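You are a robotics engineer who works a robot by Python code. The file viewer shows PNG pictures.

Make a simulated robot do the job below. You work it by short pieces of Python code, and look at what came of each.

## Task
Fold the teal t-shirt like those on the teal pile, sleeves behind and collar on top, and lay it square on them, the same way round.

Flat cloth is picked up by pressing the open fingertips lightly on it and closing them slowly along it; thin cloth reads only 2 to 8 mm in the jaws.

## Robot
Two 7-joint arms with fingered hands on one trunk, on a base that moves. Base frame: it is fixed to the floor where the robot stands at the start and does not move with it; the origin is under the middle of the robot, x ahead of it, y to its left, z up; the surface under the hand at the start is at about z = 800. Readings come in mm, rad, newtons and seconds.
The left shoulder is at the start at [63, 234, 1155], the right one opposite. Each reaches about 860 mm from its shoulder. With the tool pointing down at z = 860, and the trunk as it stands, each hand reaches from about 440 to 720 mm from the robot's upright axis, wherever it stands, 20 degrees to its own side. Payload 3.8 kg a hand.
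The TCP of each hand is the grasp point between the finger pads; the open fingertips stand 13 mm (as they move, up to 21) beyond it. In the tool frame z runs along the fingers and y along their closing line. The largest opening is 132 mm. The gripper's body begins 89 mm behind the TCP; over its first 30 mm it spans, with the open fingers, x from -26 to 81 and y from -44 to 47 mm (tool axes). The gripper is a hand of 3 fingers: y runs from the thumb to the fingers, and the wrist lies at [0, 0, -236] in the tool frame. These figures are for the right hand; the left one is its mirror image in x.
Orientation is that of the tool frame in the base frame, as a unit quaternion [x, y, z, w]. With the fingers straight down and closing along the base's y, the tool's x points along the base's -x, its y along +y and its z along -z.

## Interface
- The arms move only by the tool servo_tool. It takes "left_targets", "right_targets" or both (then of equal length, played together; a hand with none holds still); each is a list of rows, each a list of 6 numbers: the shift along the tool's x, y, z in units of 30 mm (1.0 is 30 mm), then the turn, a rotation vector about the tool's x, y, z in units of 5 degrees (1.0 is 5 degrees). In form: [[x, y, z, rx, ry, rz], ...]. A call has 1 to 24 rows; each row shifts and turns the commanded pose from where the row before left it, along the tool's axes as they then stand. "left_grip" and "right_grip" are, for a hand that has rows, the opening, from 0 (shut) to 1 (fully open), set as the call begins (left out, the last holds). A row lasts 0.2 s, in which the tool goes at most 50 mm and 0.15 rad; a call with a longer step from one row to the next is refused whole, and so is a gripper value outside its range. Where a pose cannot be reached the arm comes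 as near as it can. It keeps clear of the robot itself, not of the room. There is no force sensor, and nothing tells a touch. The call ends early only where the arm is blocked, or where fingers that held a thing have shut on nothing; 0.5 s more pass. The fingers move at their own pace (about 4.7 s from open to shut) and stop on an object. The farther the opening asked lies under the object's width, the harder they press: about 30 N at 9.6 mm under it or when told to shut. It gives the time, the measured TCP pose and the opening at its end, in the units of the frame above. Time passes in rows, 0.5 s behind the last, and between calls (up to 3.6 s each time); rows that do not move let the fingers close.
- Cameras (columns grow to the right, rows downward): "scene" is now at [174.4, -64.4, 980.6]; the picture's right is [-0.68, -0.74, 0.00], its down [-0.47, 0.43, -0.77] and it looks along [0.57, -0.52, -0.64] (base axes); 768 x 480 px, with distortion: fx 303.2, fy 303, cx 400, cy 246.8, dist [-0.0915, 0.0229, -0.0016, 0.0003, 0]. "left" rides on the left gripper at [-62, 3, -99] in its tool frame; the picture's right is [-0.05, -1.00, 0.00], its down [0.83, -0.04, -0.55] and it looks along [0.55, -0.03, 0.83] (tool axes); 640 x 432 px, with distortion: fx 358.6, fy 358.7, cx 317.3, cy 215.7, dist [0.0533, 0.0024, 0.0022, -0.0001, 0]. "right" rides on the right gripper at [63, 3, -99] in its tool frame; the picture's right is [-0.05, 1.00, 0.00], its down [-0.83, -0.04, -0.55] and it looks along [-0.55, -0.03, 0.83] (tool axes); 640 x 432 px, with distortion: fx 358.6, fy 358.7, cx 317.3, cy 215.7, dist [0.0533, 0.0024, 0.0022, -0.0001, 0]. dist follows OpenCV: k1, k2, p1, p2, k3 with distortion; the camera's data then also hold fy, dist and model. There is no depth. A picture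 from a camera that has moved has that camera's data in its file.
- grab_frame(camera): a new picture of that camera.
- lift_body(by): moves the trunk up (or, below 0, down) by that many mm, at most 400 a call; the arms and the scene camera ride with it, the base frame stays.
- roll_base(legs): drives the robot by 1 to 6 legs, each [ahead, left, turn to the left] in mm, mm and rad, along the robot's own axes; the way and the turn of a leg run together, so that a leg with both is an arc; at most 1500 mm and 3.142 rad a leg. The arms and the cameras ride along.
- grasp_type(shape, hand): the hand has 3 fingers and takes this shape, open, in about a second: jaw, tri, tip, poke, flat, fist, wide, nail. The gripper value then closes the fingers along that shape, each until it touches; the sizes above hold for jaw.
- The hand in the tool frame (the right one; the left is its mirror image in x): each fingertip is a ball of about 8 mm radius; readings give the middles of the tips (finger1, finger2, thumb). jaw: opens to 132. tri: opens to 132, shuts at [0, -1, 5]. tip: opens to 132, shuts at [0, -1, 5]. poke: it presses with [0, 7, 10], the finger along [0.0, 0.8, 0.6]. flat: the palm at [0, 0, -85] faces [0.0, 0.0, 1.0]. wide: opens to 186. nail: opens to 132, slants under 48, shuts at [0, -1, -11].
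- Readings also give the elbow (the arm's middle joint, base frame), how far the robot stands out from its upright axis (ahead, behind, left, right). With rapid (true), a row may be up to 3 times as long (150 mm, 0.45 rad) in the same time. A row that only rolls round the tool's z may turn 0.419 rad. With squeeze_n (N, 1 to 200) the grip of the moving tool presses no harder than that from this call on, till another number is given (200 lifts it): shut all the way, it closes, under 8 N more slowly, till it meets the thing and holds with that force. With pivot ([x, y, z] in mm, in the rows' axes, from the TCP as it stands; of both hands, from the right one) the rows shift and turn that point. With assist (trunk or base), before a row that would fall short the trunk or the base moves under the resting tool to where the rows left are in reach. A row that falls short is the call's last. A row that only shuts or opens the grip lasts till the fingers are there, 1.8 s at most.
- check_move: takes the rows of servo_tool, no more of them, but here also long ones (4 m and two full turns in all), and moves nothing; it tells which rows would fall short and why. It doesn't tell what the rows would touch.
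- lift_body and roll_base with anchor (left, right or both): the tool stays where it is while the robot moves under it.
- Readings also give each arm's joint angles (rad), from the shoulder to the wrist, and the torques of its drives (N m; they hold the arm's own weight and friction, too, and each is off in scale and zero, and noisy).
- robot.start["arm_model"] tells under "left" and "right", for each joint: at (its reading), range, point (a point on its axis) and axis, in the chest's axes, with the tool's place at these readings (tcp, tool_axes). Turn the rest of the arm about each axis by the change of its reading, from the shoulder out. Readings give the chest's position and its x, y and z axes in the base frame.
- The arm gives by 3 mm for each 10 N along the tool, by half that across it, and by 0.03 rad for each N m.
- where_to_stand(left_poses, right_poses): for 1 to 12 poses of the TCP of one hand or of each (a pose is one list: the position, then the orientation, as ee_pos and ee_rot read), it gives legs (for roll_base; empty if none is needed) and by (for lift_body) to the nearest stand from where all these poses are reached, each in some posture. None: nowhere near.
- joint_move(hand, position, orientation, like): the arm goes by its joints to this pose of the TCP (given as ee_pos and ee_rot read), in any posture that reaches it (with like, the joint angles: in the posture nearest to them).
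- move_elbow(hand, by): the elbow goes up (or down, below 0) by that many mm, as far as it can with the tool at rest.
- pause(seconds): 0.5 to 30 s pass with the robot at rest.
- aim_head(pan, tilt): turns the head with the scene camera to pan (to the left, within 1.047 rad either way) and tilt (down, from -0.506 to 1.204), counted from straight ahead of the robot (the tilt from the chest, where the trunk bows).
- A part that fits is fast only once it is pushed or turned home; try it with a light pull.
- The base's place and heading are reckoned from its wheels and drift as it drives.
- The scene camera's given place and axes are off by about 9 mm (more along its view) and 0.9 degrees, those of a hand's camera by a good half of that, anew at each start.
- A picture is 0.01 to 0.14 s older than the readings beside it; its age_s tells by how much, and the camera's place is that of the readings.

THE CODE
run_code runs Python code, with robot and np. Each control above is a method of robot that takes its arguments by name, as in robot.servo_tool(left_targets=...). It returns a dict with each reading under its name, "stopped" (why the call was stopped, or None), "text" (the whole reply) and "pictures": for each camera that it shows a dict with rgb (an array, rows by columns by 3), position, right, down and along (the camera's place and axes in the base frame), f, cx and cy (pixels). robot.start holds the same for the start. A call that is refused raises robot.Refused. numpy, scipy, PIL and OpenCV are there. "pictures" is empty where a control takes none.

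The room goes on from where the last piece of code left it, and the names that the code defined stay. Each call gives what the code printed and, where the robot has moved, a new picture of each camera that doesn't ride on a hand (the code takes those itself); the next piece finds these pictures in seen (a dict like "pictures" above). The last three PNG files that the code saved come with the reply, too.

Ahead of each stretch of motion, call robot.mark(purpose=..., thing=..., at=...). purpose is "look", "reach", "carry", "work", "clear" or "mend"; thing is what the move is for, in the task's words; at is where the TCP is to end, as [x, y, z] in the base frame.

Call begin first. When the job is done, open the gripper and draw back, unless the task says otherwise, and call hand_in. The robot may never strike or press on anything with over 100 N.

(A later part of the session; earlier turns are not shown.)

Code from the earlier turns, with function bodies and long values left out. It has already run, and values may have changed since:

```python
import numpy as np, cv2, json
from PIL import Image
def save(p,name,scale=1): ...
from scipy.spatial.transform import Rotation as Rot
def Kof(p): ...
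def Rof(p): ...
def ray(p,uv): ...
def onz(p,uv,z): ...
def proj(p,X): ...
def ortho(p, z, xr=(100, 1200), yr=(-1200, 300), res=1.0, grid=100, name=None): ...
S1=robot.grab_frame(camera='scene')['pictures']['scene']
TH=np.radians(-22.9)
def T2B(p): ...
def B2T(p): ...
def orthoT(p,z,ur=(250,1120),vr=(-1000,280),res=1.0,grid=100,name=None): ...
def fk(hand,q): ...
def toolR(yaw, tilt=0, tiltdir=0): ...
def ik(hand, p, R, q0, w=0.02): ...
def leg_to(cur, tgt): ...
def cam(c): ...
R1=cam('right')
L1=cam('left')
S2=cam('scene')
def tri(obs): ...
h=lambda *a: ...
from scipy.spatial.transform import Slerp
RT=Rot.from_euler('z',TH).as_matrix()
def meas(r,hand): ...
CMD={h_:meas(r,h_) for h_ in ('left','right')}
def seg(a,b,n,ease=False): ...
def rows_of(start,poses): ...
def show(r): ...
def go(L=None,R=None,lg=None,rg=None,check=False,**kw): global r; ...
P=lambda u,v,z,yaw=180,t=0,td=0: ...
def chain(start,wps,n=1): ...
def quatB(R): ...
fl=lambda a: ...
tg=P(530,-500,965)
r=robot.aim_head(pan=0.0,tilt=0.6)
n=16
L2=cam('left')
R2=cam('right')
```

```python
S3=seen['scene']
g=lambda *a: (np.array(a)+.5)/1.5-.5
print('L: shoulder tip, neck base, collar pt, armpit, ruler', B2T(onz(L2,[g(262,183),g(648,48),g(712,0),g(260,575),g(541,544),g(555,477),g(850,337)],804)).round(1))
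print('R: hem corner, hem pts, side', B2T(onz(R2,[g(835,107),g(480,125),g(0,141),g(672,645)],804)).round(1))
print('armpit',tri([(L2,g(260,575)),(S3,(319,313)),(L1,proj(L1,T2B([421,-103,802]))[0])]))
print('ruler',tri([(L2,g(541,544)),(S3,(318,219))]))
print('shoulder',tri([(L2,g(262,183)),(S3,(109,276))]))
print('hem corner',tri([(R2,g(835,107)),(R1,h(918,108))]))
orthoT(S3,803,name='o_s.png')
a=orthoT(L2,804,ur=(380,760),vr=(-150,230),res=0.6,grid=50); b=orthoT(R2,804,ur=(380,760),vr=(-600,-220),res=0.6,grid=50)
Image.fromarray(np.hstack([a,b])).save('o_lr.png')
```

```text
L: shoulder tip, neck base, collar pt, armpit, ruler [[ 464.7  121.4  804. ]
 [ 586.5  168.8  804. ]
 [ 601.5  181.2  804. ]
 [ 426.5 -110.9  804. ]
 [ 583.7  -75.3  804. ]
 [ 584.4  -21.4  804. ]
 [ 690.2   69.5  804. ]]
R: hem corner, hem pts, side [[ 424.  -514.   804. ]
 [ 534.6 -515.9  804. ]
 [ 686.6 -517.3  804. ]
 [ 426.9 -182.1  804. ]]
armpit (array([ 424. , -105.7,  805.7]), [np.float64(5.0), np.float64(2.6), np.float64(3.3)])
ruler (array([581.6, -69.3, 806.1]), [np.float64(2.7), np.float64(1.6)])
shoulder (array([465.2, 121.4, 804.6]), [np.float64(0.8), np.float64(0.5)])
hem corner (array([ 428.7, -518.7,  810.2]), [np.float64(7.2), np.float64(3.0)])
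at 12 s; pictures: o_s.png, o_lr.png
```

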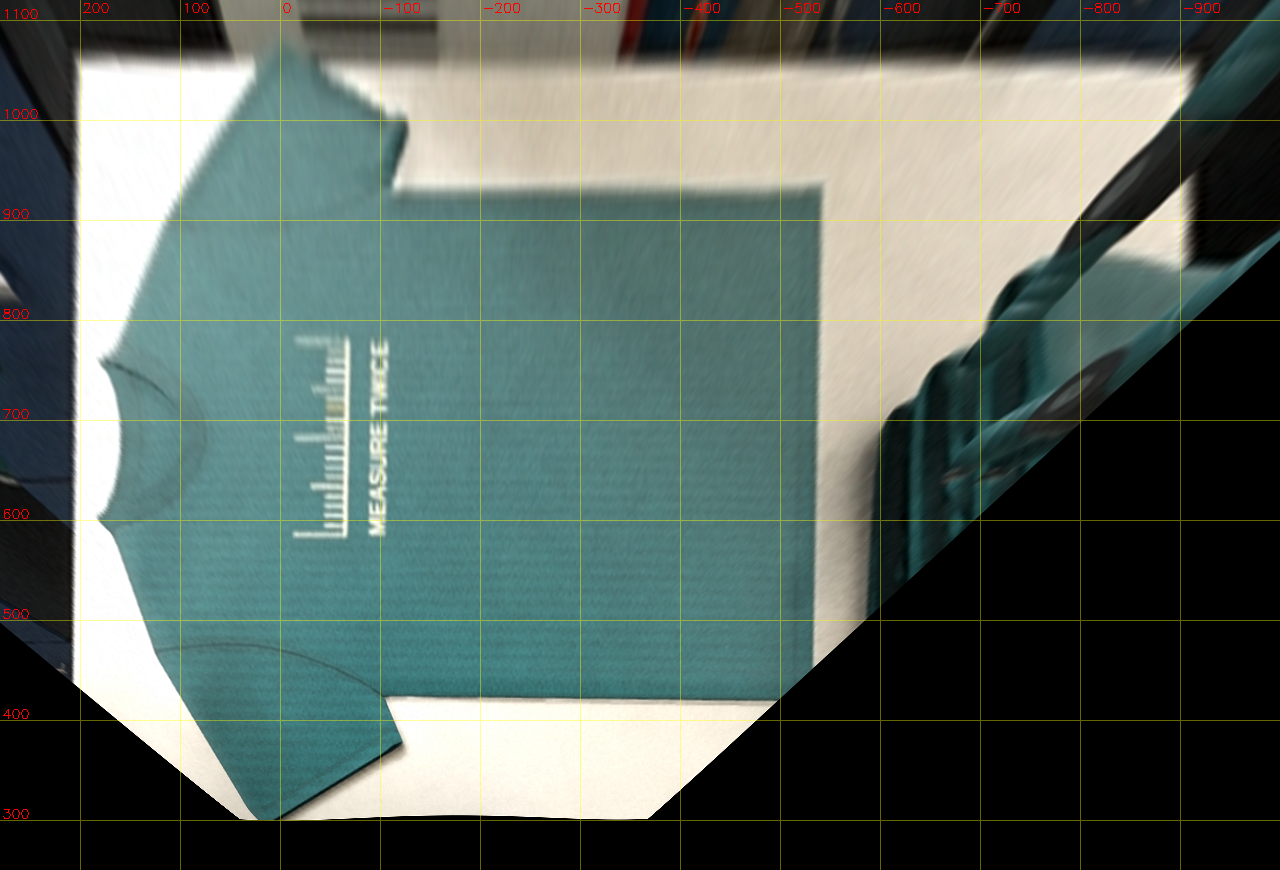

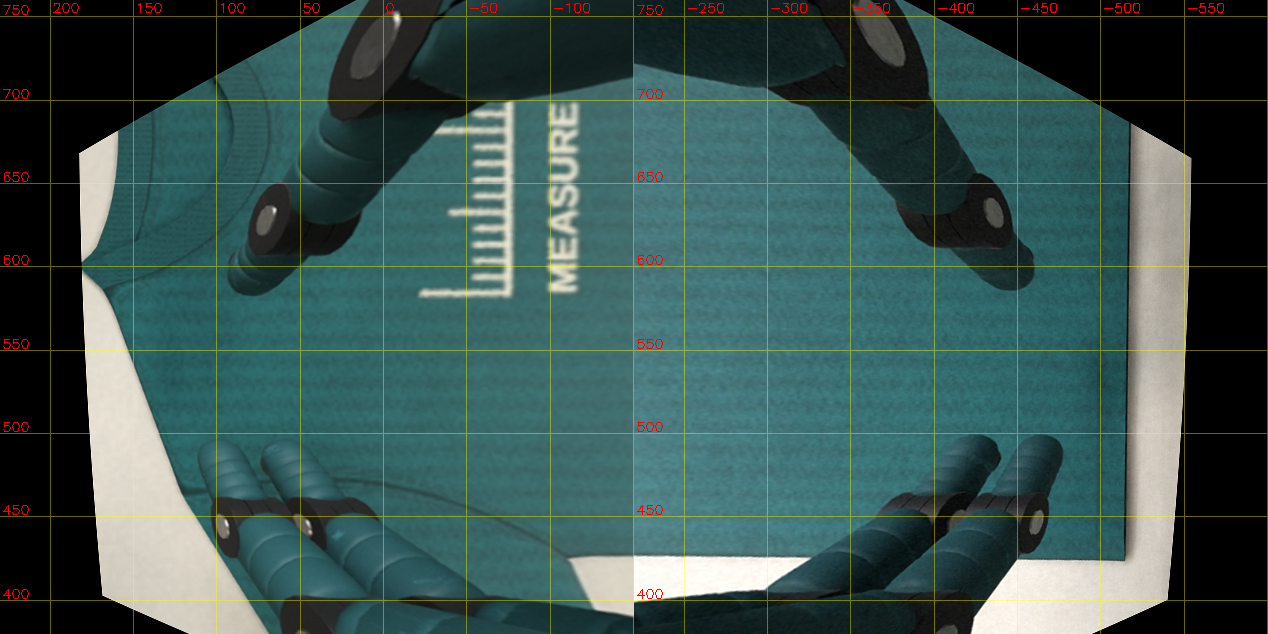

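```python
robot.mark(purpose="reach",thing="teal t-shirt",at=fl(T2B([540,117,815])))
go(L=seg(CMD['left'],P(540,117,828),4,True)+[P(540,117,823)],R=seg(CMD['right'],P(539,-493,828),4,True)+[P(539,-493,823)])
go(L=seg(CMD['left'],P(540,117,816),2),R=seg(CMD['right'],P(539,-493,816),2))
L3=cam('left'); R3=cam('right'); save(L3,'l.png',1.5); save(R3,'r.png',1.5)
```

```text
t 13.8 stopped None chest [  64. -172. 1140.]
left [540.7 116.5 823. ] err [ 0.7 -0.5  0. ] [-0.   0.2 -0.2] open 48.8 [[-11.6, 32.6, 5.6], [12.6, 33.7, 4.3], [-0.3, -33.6, 4.1]] 
   q [1.499, 1.267, -1.363, 1.745, -1.6, 1.293, 0.819] tau [12.84, 6.0, 7.36, -1.24, 0.2, 0.11, 0.06] elbow [ 325.  305. 1142.]
right [ 538.4 -493.3  822.9] err [-0.6 -0.3 -0.1] [ 0.1  0.2 -0.2] open 50.8 [[12.4, 32.5, 5.0], [-11.6, 32.7, 5.4], [-0.2, -33.9, 4.1]] 
   q [1.314, 1.302, -1.134, 1.728, -1.649, 1.375, 0.737] tau [13.86, 9.02, 6.66, -0.21, 0.0, -0.05, -0.05] elbow [ 304. -667. 1119.]
t 14.7 stopped None chest [  63. -172. 1140.]
left [541.1 116.5 820.5] err [ 1.1 -0.5  4.5] [-0.1 -0.1 -0.1] open 49.5 [[-11.6, 32.6, 5.6], [12.6, 33.7, 4.3], [-0.3, -33.6, 4.1]] 
   q [1.492, 1.26, -1.363, 1.738, -1.606, 1.288, 0.817] tau [9.46, 4.33, 4.63, -1.12, 0.3, -0.13, 0.08] elbow [ 325.  305. 1140.]
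right [ 539.1 -493.1  819.7] err [ 0.1 -0.1  3.7] [ 0.3 -0.  -0.2] open 50.9 [[12.4, 32.5, 5.0], [-11.6, 32.7, 5.4], [-0.2, -33.9, 4.1]] 
   q [1.309, 1.295, -1.136, 1.721, -1.656, 1.37, 0.735] tau [10.99, 7.57, 3.68, -0.05, 0.06, -0.08, 0.0] elbow [ 303. -666. 1117.]
at 15 s; pictures: scene, l.png, r.png
```

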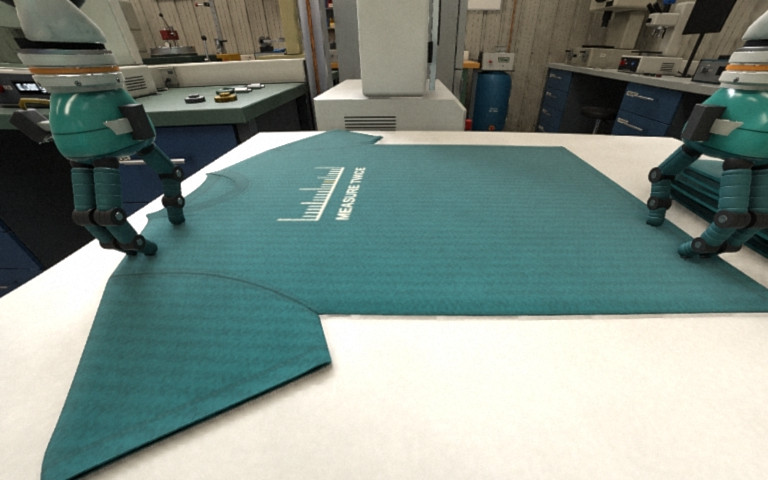

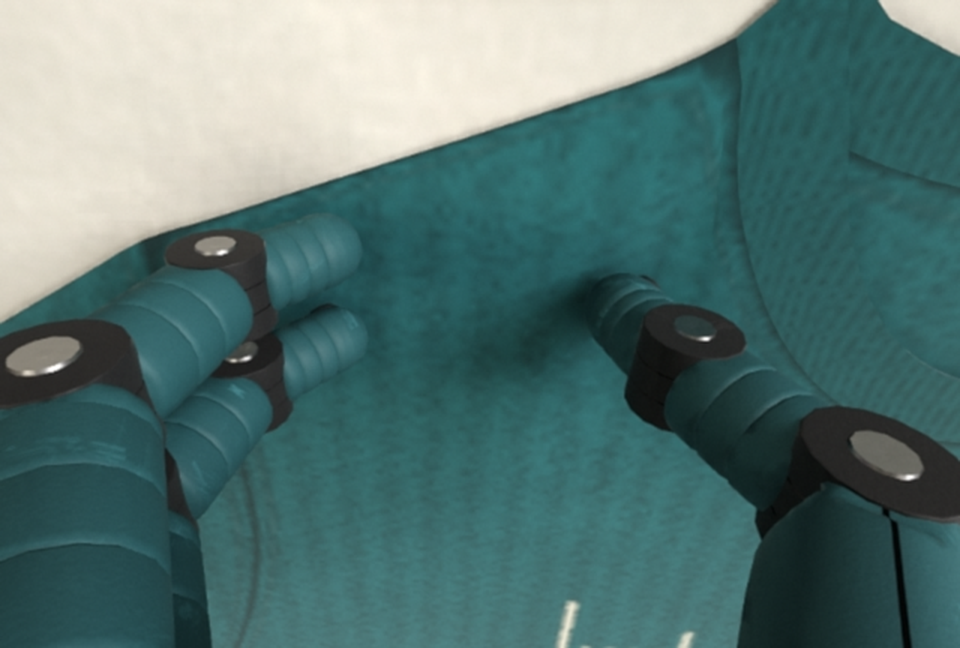

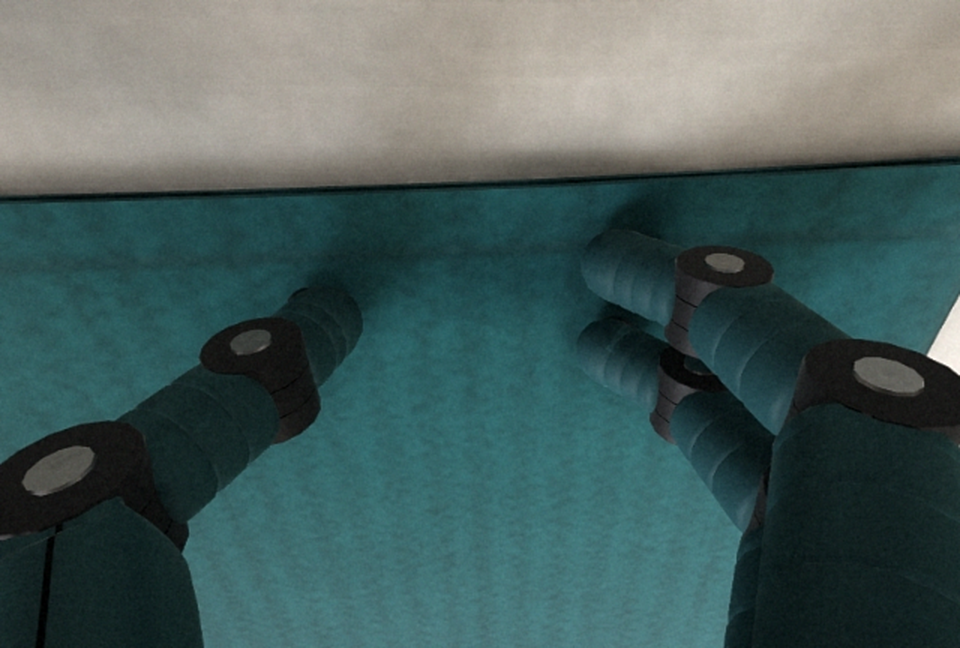

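```python
robot.mark(purpose="work",thing="teal t-shirt",at=fl(T2B([540,117,818])))
go(L=[P(540,117,818.3)]*11,R=[P(539,-493,817.5)]*11,lg=0,rg=0)
L3=cam('left'); R3=cam('right'); save(L3,'l.png',1.5); save(R3,'r.png',1.5)
```

```text
t 17.4 stopped None chest [  63. -172. 1140.]
left [540.4 115.9 822. ] err [ 0.4 -1.1  3.7] [-0.1 -0.1 -0.2] open 0.0 [[-12.1, 6.9, 5.9], [12.0, 4.7, 6.4], [0.5, -12.6, 6.1]] 
   q [1.496, 1.265, -1.361, 1.745, -1.604, 1.29, 0.819] tau [10.54, 5.99, 5.67, -1.7, -0.02, -0.05, 0.04] elbow [ 325.  305. 1141.]
right [ 538.8 -492.5  821. ] err [-0.2  0.5  3.5] [ 0.2 -0.1 -0.2] open 0.0 [[11.7, 6.6, 5.6], [-12.1, 6.2, 6.1], [-0.2, -10.3, 5.2]] 
   q [1.311, 1.299, -1.134, 1.726, -1.655, 1.37, 0.738] tau [10.99, 8.48, 4.4, -0.41, -0.23, -0.14, 0.01] elbow [ 303. -667. 1118.]
at 18 s; pictures: scene, l.png, r.png
```

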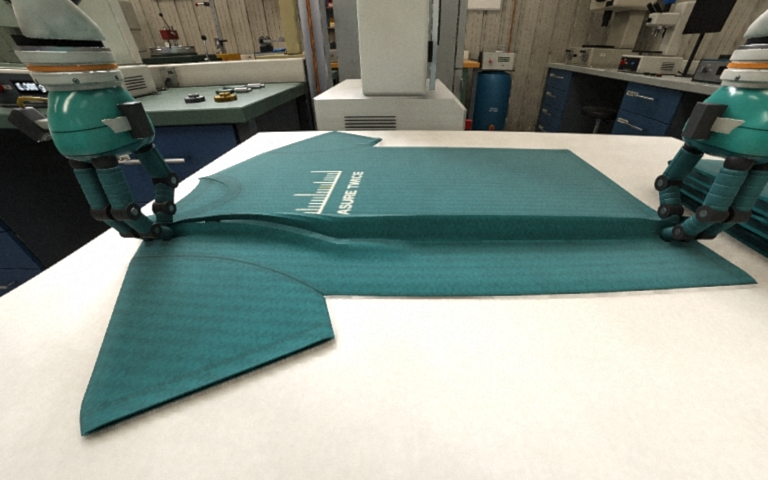

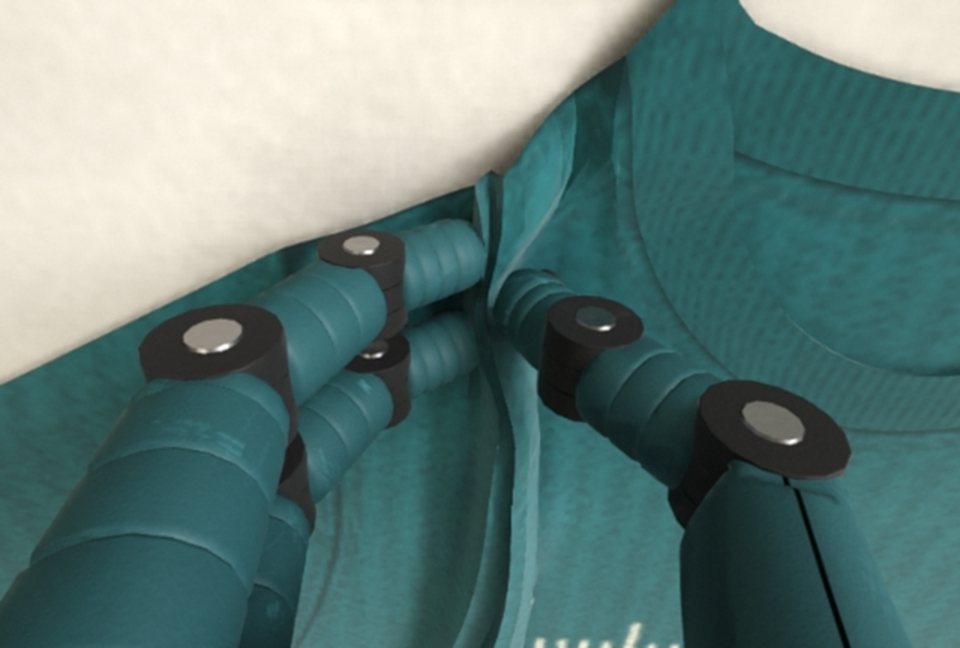

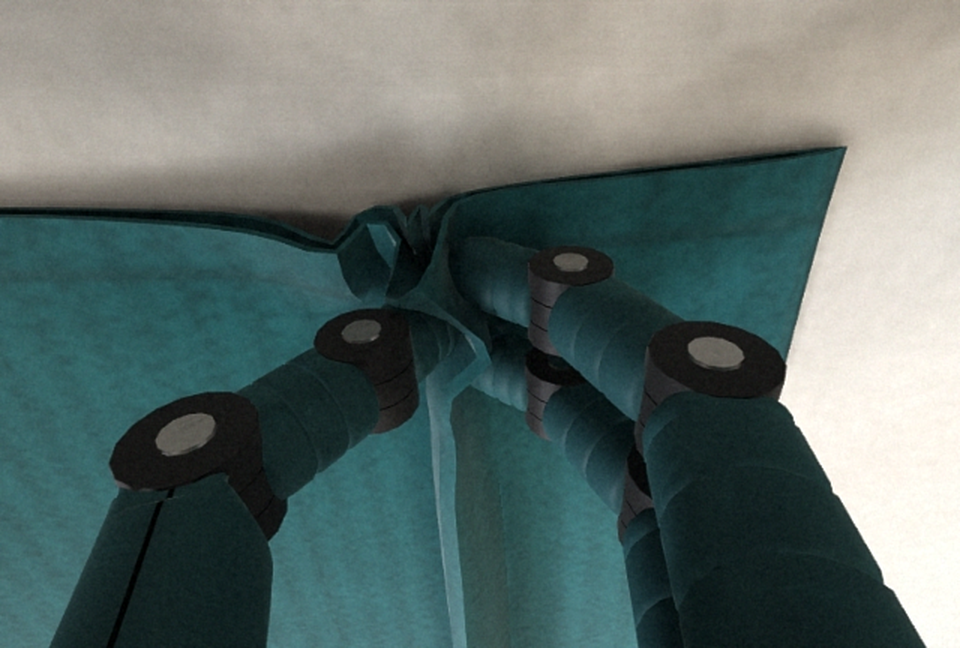

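```python
robot.mark(purpose="work",thing="teal t-shirt",at=fl(T2B([690,119,1070])))
go(L=[P(540,117,828),P(546,118,845),P(558,118,868),P(572,119,892)],R=[P(539,-493,828),P(545,-494,845),P(557,-494,868),P(571,-495,892)])
L3=cam('left'); R3=cam('right'); save(L3,'l.png',1.5); save(R3,'r.png',1.5)
```

```text
t 20.1 stopped None chest [  65. -172. 1140.]
left [572.7 118.5 891.5] err [ 0.7 -0.5 -0.5] [-0.1  0.1 -0.2] open 0.0 [[-12.1, 5.0, 6.2], [11.6, 4.5, 4.8], [0.2, -12.0, 4.2]] 
   q [1.609, 1.257, -1.299, 1.635, -1.506, 1.438, 0.733] tau [13.41, 6.71, 7.43, -1.97, 0.04, 0.26, 0.06] elbow [ 334.  295. 1165.]
right [ 570.7 -494.6  891. ] err [-0.3  0.4 -1. ] [ 0.1  0.2 -0.2] open 0.0 [[12.0, 3.1, 5.5], [-12.7, 2.6, 5.3], [0.1, -8.8, 3.1]] 
   q [1.442, 1.281, -1.082, 1.616, -1.571, 1.525, 0.667] tau [15.09, 8.85, 6.51, -0.84, -0.26, 0.09, 0.05] elbow [ 319. -655. 1141.]
at 20 s; pictures: scene, l.png, r.png
```

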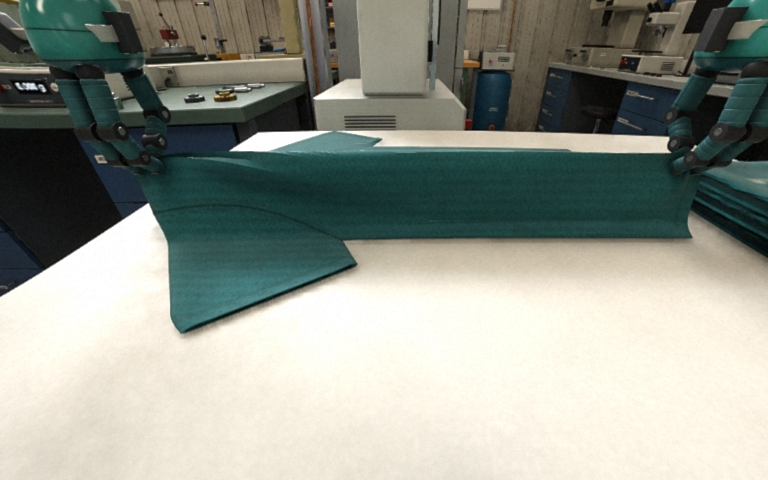

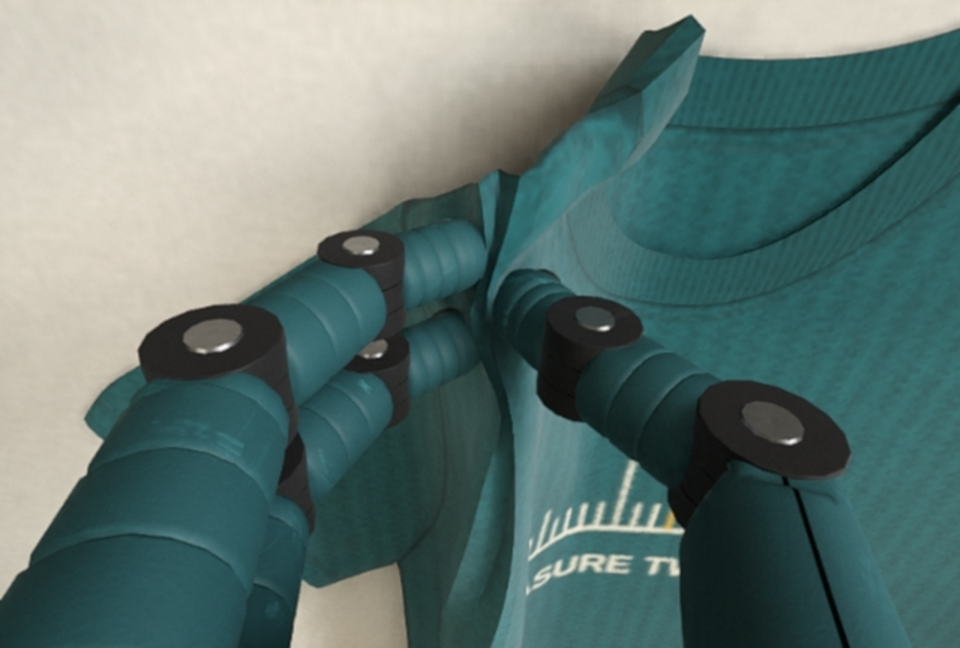

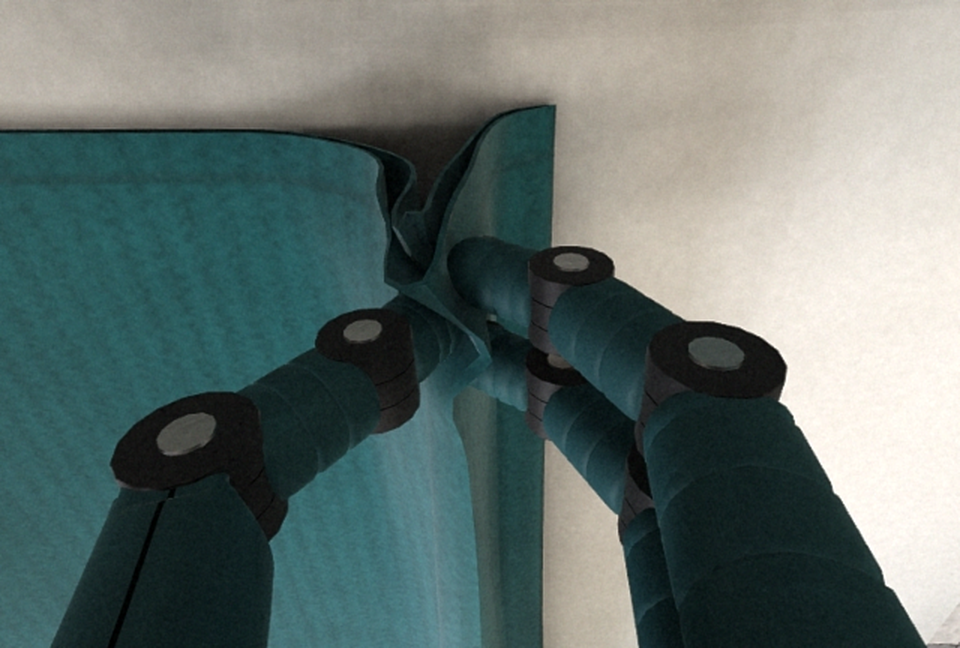

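```python
Lp=seg(CMD['left'],P(690,119,1070),9,True); Rp=seg(CMD['right'],P(689,-495,1070),9,True)
Ld=seg(Lp[-1],P(400,119,826,t=15),12); Rd=seg(Rp[-1],P(399,-495,826,t=15),12)
c=go(L=Lp+Ld,R=Rp+Rd,check=True)
print(c.keys())
if 'short' not in c['text'].split('row 10')[0] or True:
    go(L=Lp,R=Rp)
    L3=cam('left'); R3=cam('right'); save(L3,'l.png',1.5); save(R3,'r.png',1.5)
```

```text
every row is in reach
left fingertips at the last pose, as now bent (base frame): [[417.0, -34.0, 819.0], [409.0, -56.0, 820.0], [427.0, -51.0, 825.0]]
right fingertips at the last pose, as now bent (base frame): [[169.0, -622.0, 820.0], [178.0, -600.0, 820.0], [184.0, -615.0, 825.0]]
dict_keys(['stopped', 'text', 'every row is in reach', 'left fingertips at the last pose, as now bent (base frame)', 'right fingertips at the last pose, as now bent (base frame)', 'pictures'])
t 23.3 stopped None chest [  65. -172. 1140.]
left [ 690.6  118.7 1068.4] err [ 0.6 -0.3 -1.6] [ 0.   0.  -0.4] open 0.0 [[-12.1, 5.0, 6.2], [11.6, 4.5, 4.8], [0.2, -12.0, 4.2]] 
   q [1.998, 0.871, -1.276, 0.693, -1.497, 1.813, 0.267] tau [17.68, 5.37, 4.83, -1.63, -0.08, 0.2, 0.08] elbow [ 405.  169. 1231.]
right [ 689.5 -495.9 1069.6] err [ 0.5 -0.9 -0.4] [-0.2 -0.1 -0.1] open 0.0 [[12.0, 3.1, 5.5], [-12.7, 2.6, 5.3], [0.1, -8.8, 3.1]] 
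   q [1.941, 0.901, -1.117, 0.675, -1.641, 1.864, 0.213] tau [20.2, 5.65, 3.37, -0.46, -0.32, 0.08, -0.04] elbow [ 404. -526. 1221.]
at 24 s; pictures: scene, l.png, r.png
```

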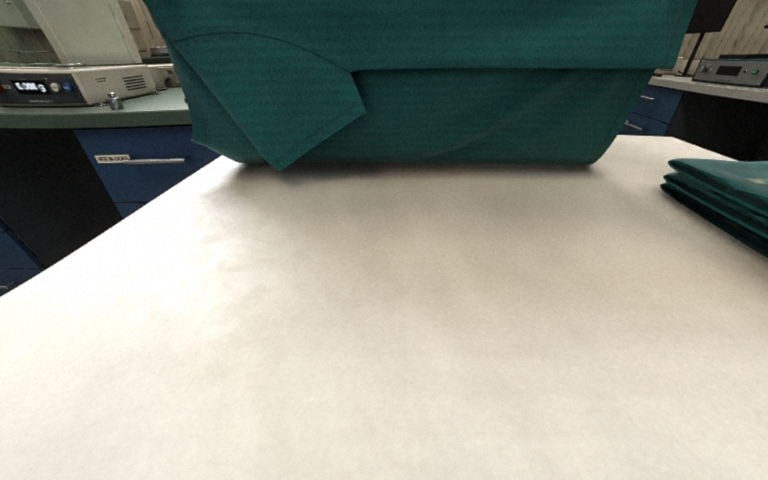

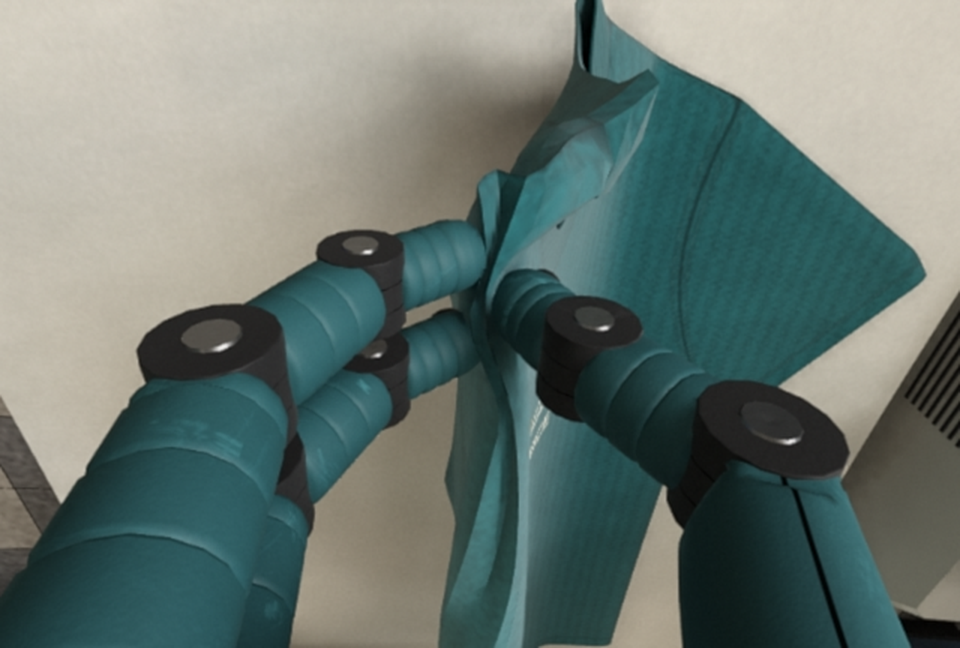

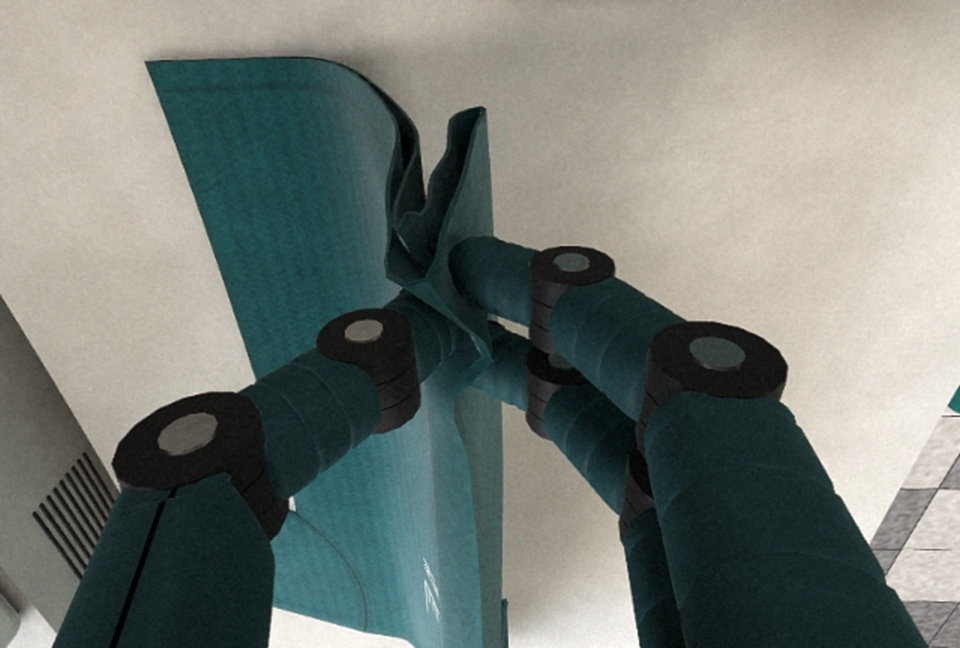

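```python
S4=seen['scene']
d=ray(S4,[(281,168)])[0]; o=np.array(S4['position']); dT=B2T(d); oT=B2T(o); print('sleeve tip', oT+dT*(672-oT[0])/dT[0])
robot.mark(purpose="work",thing="teal t-shirt",at=fl(T2B([400,119,827])))
Ld=seg(CMD['left'],P(400,119,827,t=15),16,True); Rd=seg(CMD['right'],P(399,-495,827,t=15),16,True)
go(L=Ld,R=Rd)
L3=cam('left'); R3=cam('right'); save(L3,'l.png',1.5); save(R3,'r.png',1.5)
```

```text
sleeve tip [672.           2.45546611 839.68065432]
t 27.7 stopped None chest [  66. -172. 1137.]
left [400.7 119.1 826.4] err [ 0.7  0.1 -0.6] [-0.1 -0.2 -0.2] open 0.0 [[-12.1, 5.0, 6.2], [11.6, 4.5, 4.8], [0.1, -12.2, 4.6]] 
   q [1.335, 1.653, -1.412, 2.503, -2.129, 1.096, 1.347] tau [6.94, 6.92, 5.44, -0.02, 0.14, 0.17, 0.01] elbow [ 223.  367. 1177.]
right [ 398.2 -495.2  826.8] err [-0.8 -0.2 -0.2] [-0.1 -0.4 -0.2] open 0.0 [[12.0, 3.1, 5.5], [-12.7, 2.6, 5.3], [0.1, -8.8, 3.1]] 
   q [1.035, 1.745, -1.121, 2.48, -2.087, 1.049, 1.227] tau [7.61, 10.54, 4.58, 0.3, -0.12, 0.1, -0.07] elbow [ 189. -722. 1182.]
at 28 s; pictures: scene, l.png, r.png
```

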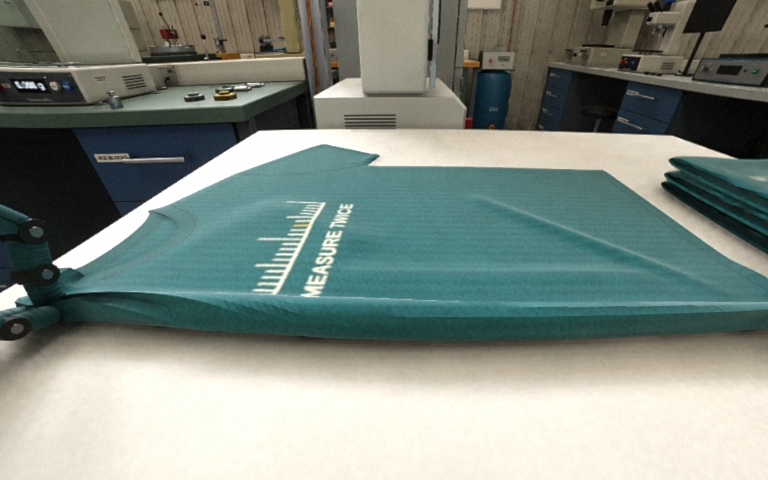

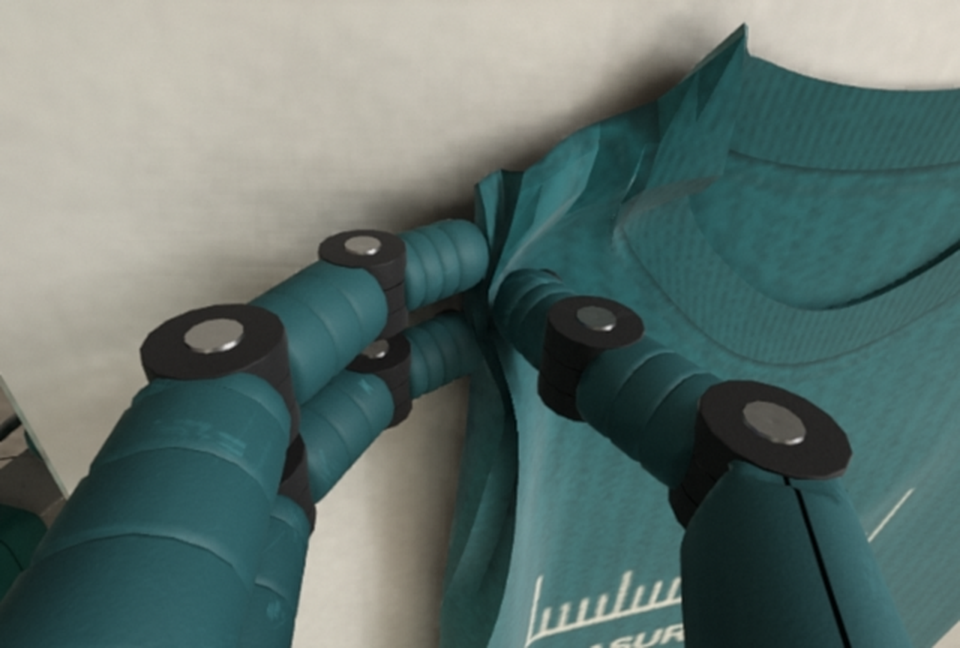

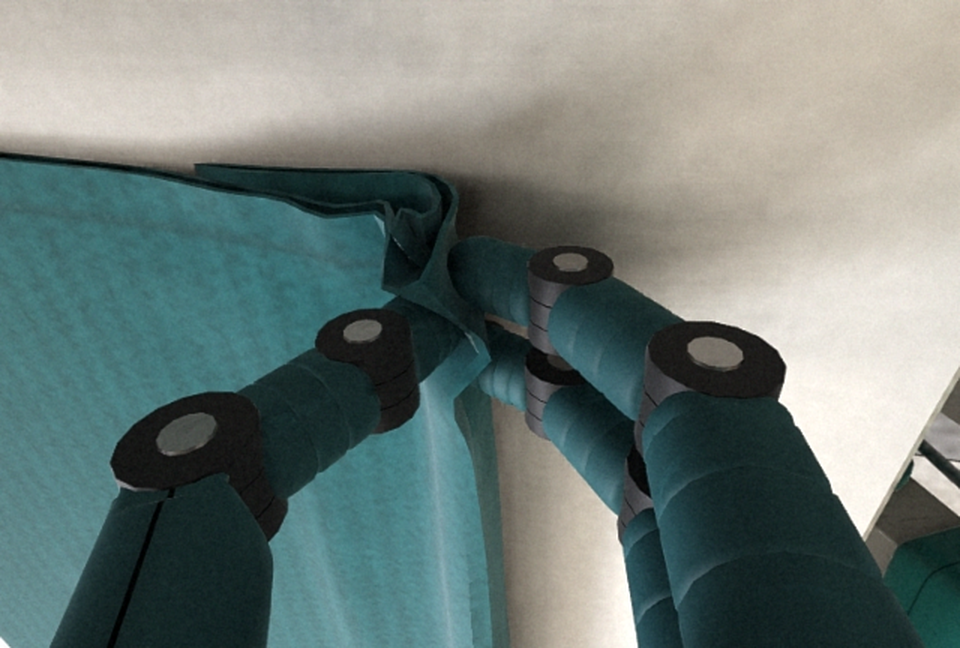

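```python
robot.mark(purpose="clear",thing="teal t-shirt",at=fl(T2B([470,119,930])))
def rel(v,du=0):
    return [P(400+du,v,827,t=15),P(399+du,v,828,t=14),P(397+du,v,829,t=13),P(395+du,v,831,t=12),P(393+du,v,834,t=11),P(391+du,v,839,t=10),P(390+du,v,848,t=8),P(392+du,v,865,t=6),P(402+du,v,890,t=4),P(430+du,v,915,t=2),P(470+du,v,930)]
go(L=rel(119),R=rel(-495,-1),lg=0.38,rg=0.38)
L3=cam('left'); R3=cam('right'); S4=cam('scene')
a=orthoT(L3,808,ur=(300,950),vr=(-200,250),res=0.7,grid=50); b=orthoT(R3,808,ur=(300,950),vr=(-600,-150),res=0.7,grid=50)
Image.fromarray(np.hstack([a,b])).save('o_lr.png'); orthoT(S4,806,name='o_s.png'); save(S4,'s.png',2)
```

```text
t 31.9 stopped None chest [  65. -172. 1139.]
left [472.2 119.2 929.2] err [ 2.2  0.2 -0.8] [-0.1 -0.1 -0.2] open 50.9 [[-12.6, 33.3, 5.2], [11.6, 34.0, 5.4], [0.2, -34.5, 3.4]] 
   q [1.642, 1.518, -1.286, 2.075, -1.442, 1.435, 0.929] tau [10.38, 4.5, 7.18, -2.1, 0.2, 0.17, 0.05] elbow [ 272.  338. 1202.]
right [ 470.2 -495.9  929.6] err [ 1.2 -0.9 -0.4] [ 0.1 -0.1 -0.2] open 50.8 [[12.3, 32.9, 5.4], [-11.9, 32.6, 5.0], [-0.1, -35.1, 4.2]] 
   q [1.4, 1.567, -1.021, 2.051, -1.459, 1.503, 0.845] tau [11.07, 7.57, 6.23, -0.73, 0.05, -0.04, -0.02] elbow [ 250. -698. 1183.]
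at 32 s; pictures: scene, o_lr.png, o_s.png, s.png
```

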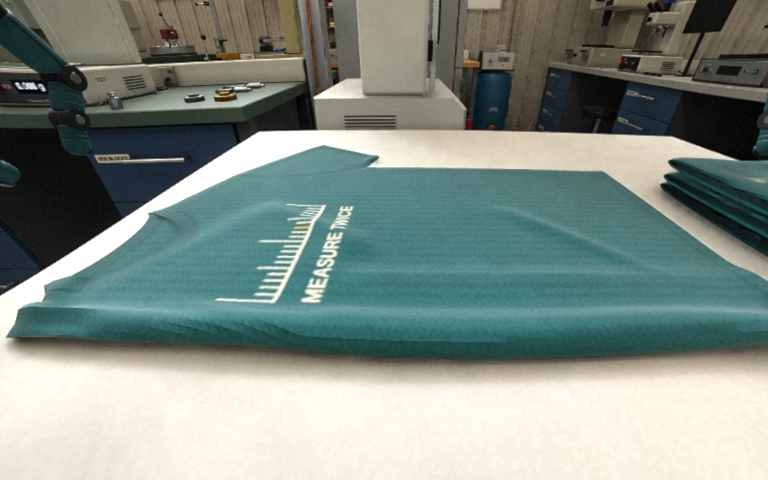

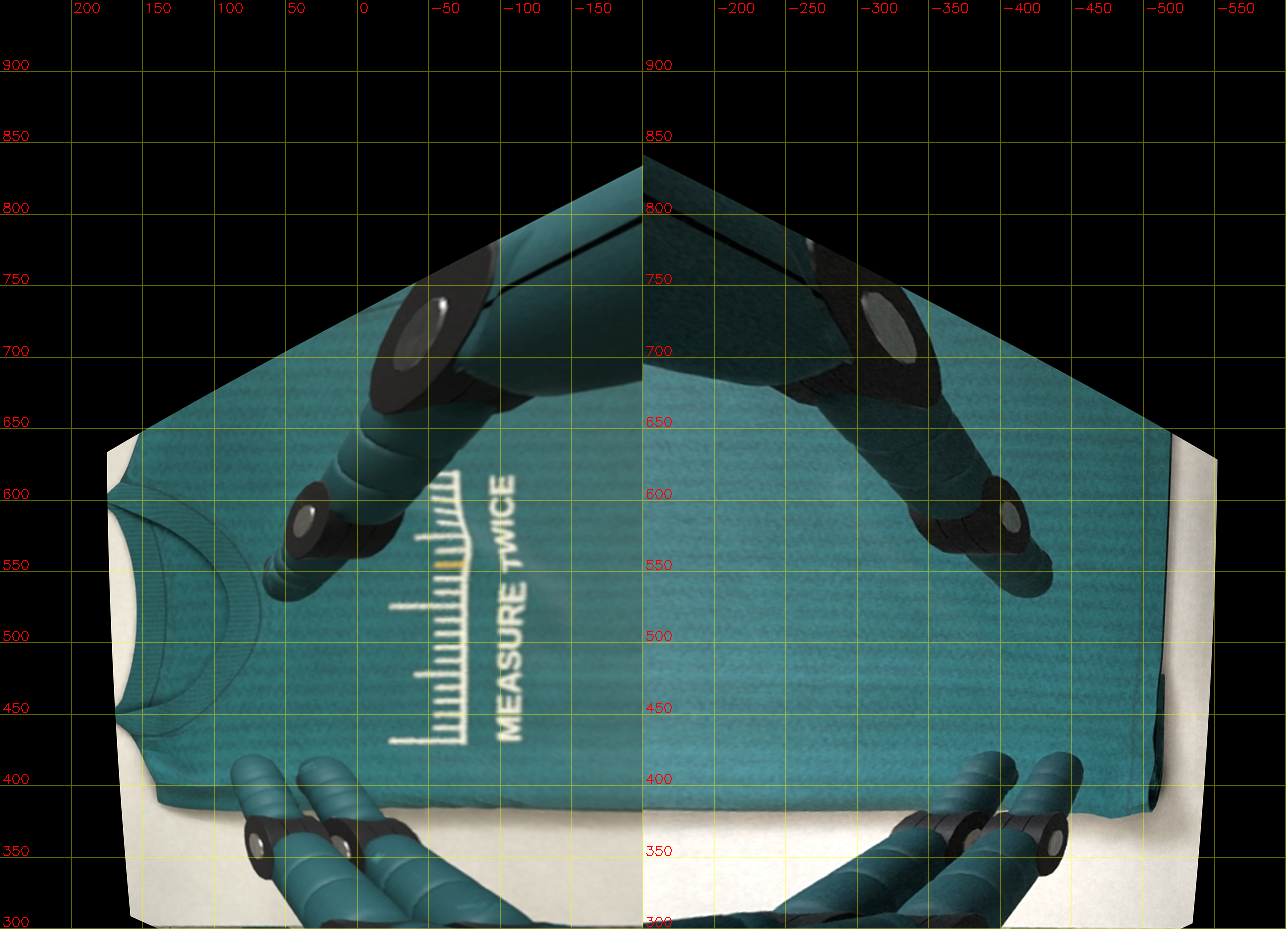

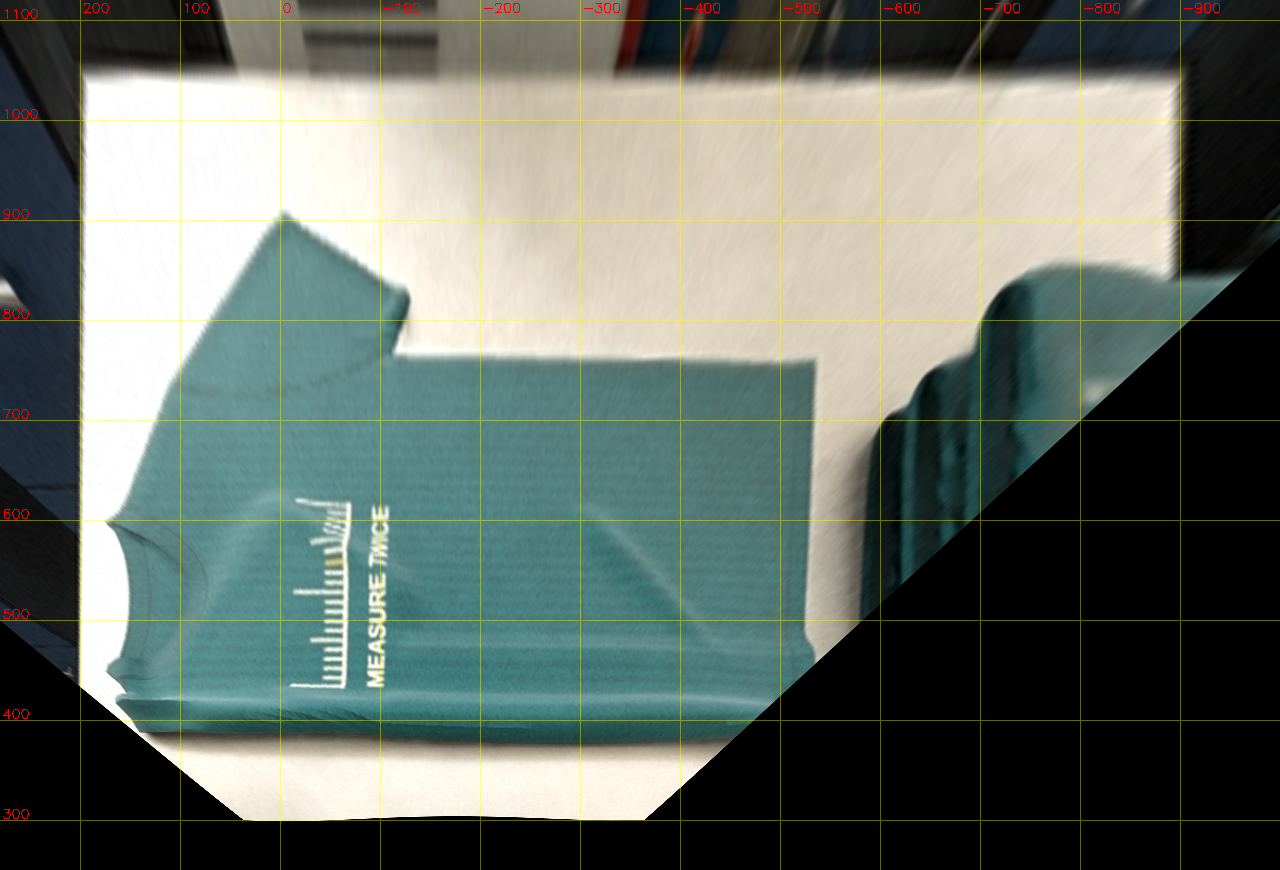

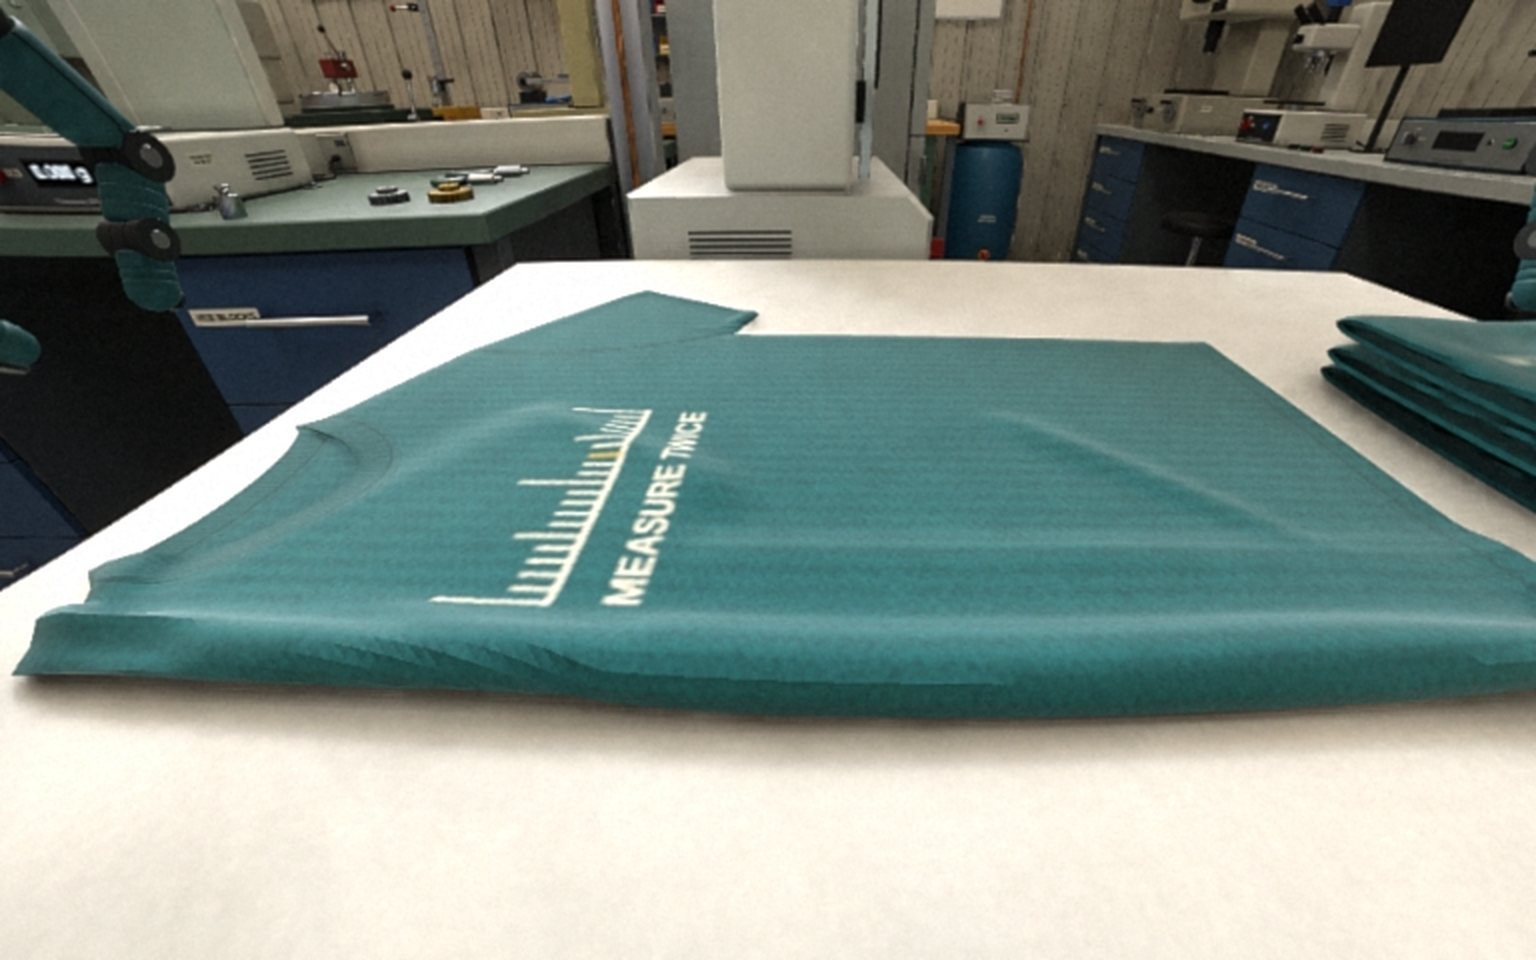

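```python
robot.mark(purpose="reach",thing="teal t-shirt",at=fl(T2B([663,118,820])))
go(L=seg(CMD['left'],P(663,118,880),7,True),R=seg(CMD['right'],P(660,-496,880),7,True))
L3=cam('left'); R3=cam('right')
a=orthoT(L3,806,ur=(400,900),vr=(-150,230),res=0.6,grid=50); b=orthoT(R3,806,ur=(400,900),vr=(-600,-220),res=0.6,grid=50)
Image.fromarray(np.hstack([a,b])).save('o_lr.png'); save(L3,'l.png',1.5); save(R3,'r.png',1.5)
```

```text
t 34.6 stopped None chest [  65. -172. 1139.]
left [663.9 117.8 880.1] err [ 0.9 -0.2  0.1] [-0.1 -0.3 -0.2] open 50.9 [[-12.6, 33.3, 5.2], [11.6, 34.0, 5.4], [0.2, -34.5, 3.4]] 
   q [1.677, 0.997, -1.342, 1.121, -1.499, 1.454, 0.482] tau [17.06, 5.27, 6.8, -1.99, 0.27, 0.2, 0.02] elbow [ 387.  230. 1148.]
right [ 659.6 -496.3  879.8] err [-0.4 -0.3 -0.2] [ 0.1 -0.1 -0.2] open 50.8 [[12.3, 32.9, 5.4], [-11.9, 32.6, 5.0], [-0.1, -35.1, 4.2]] 
   q [1.546, 1.023, -1.11, 1.114, -1.634, 1.552, 0.424] tau [18.23, 8.37, 5.81, 0.02, 0.02, -0.01, -0.03] elbow [ 376. -591. 1123.]
at 35 s; pictures: scene, o_lr.png, l.png, r.png
```

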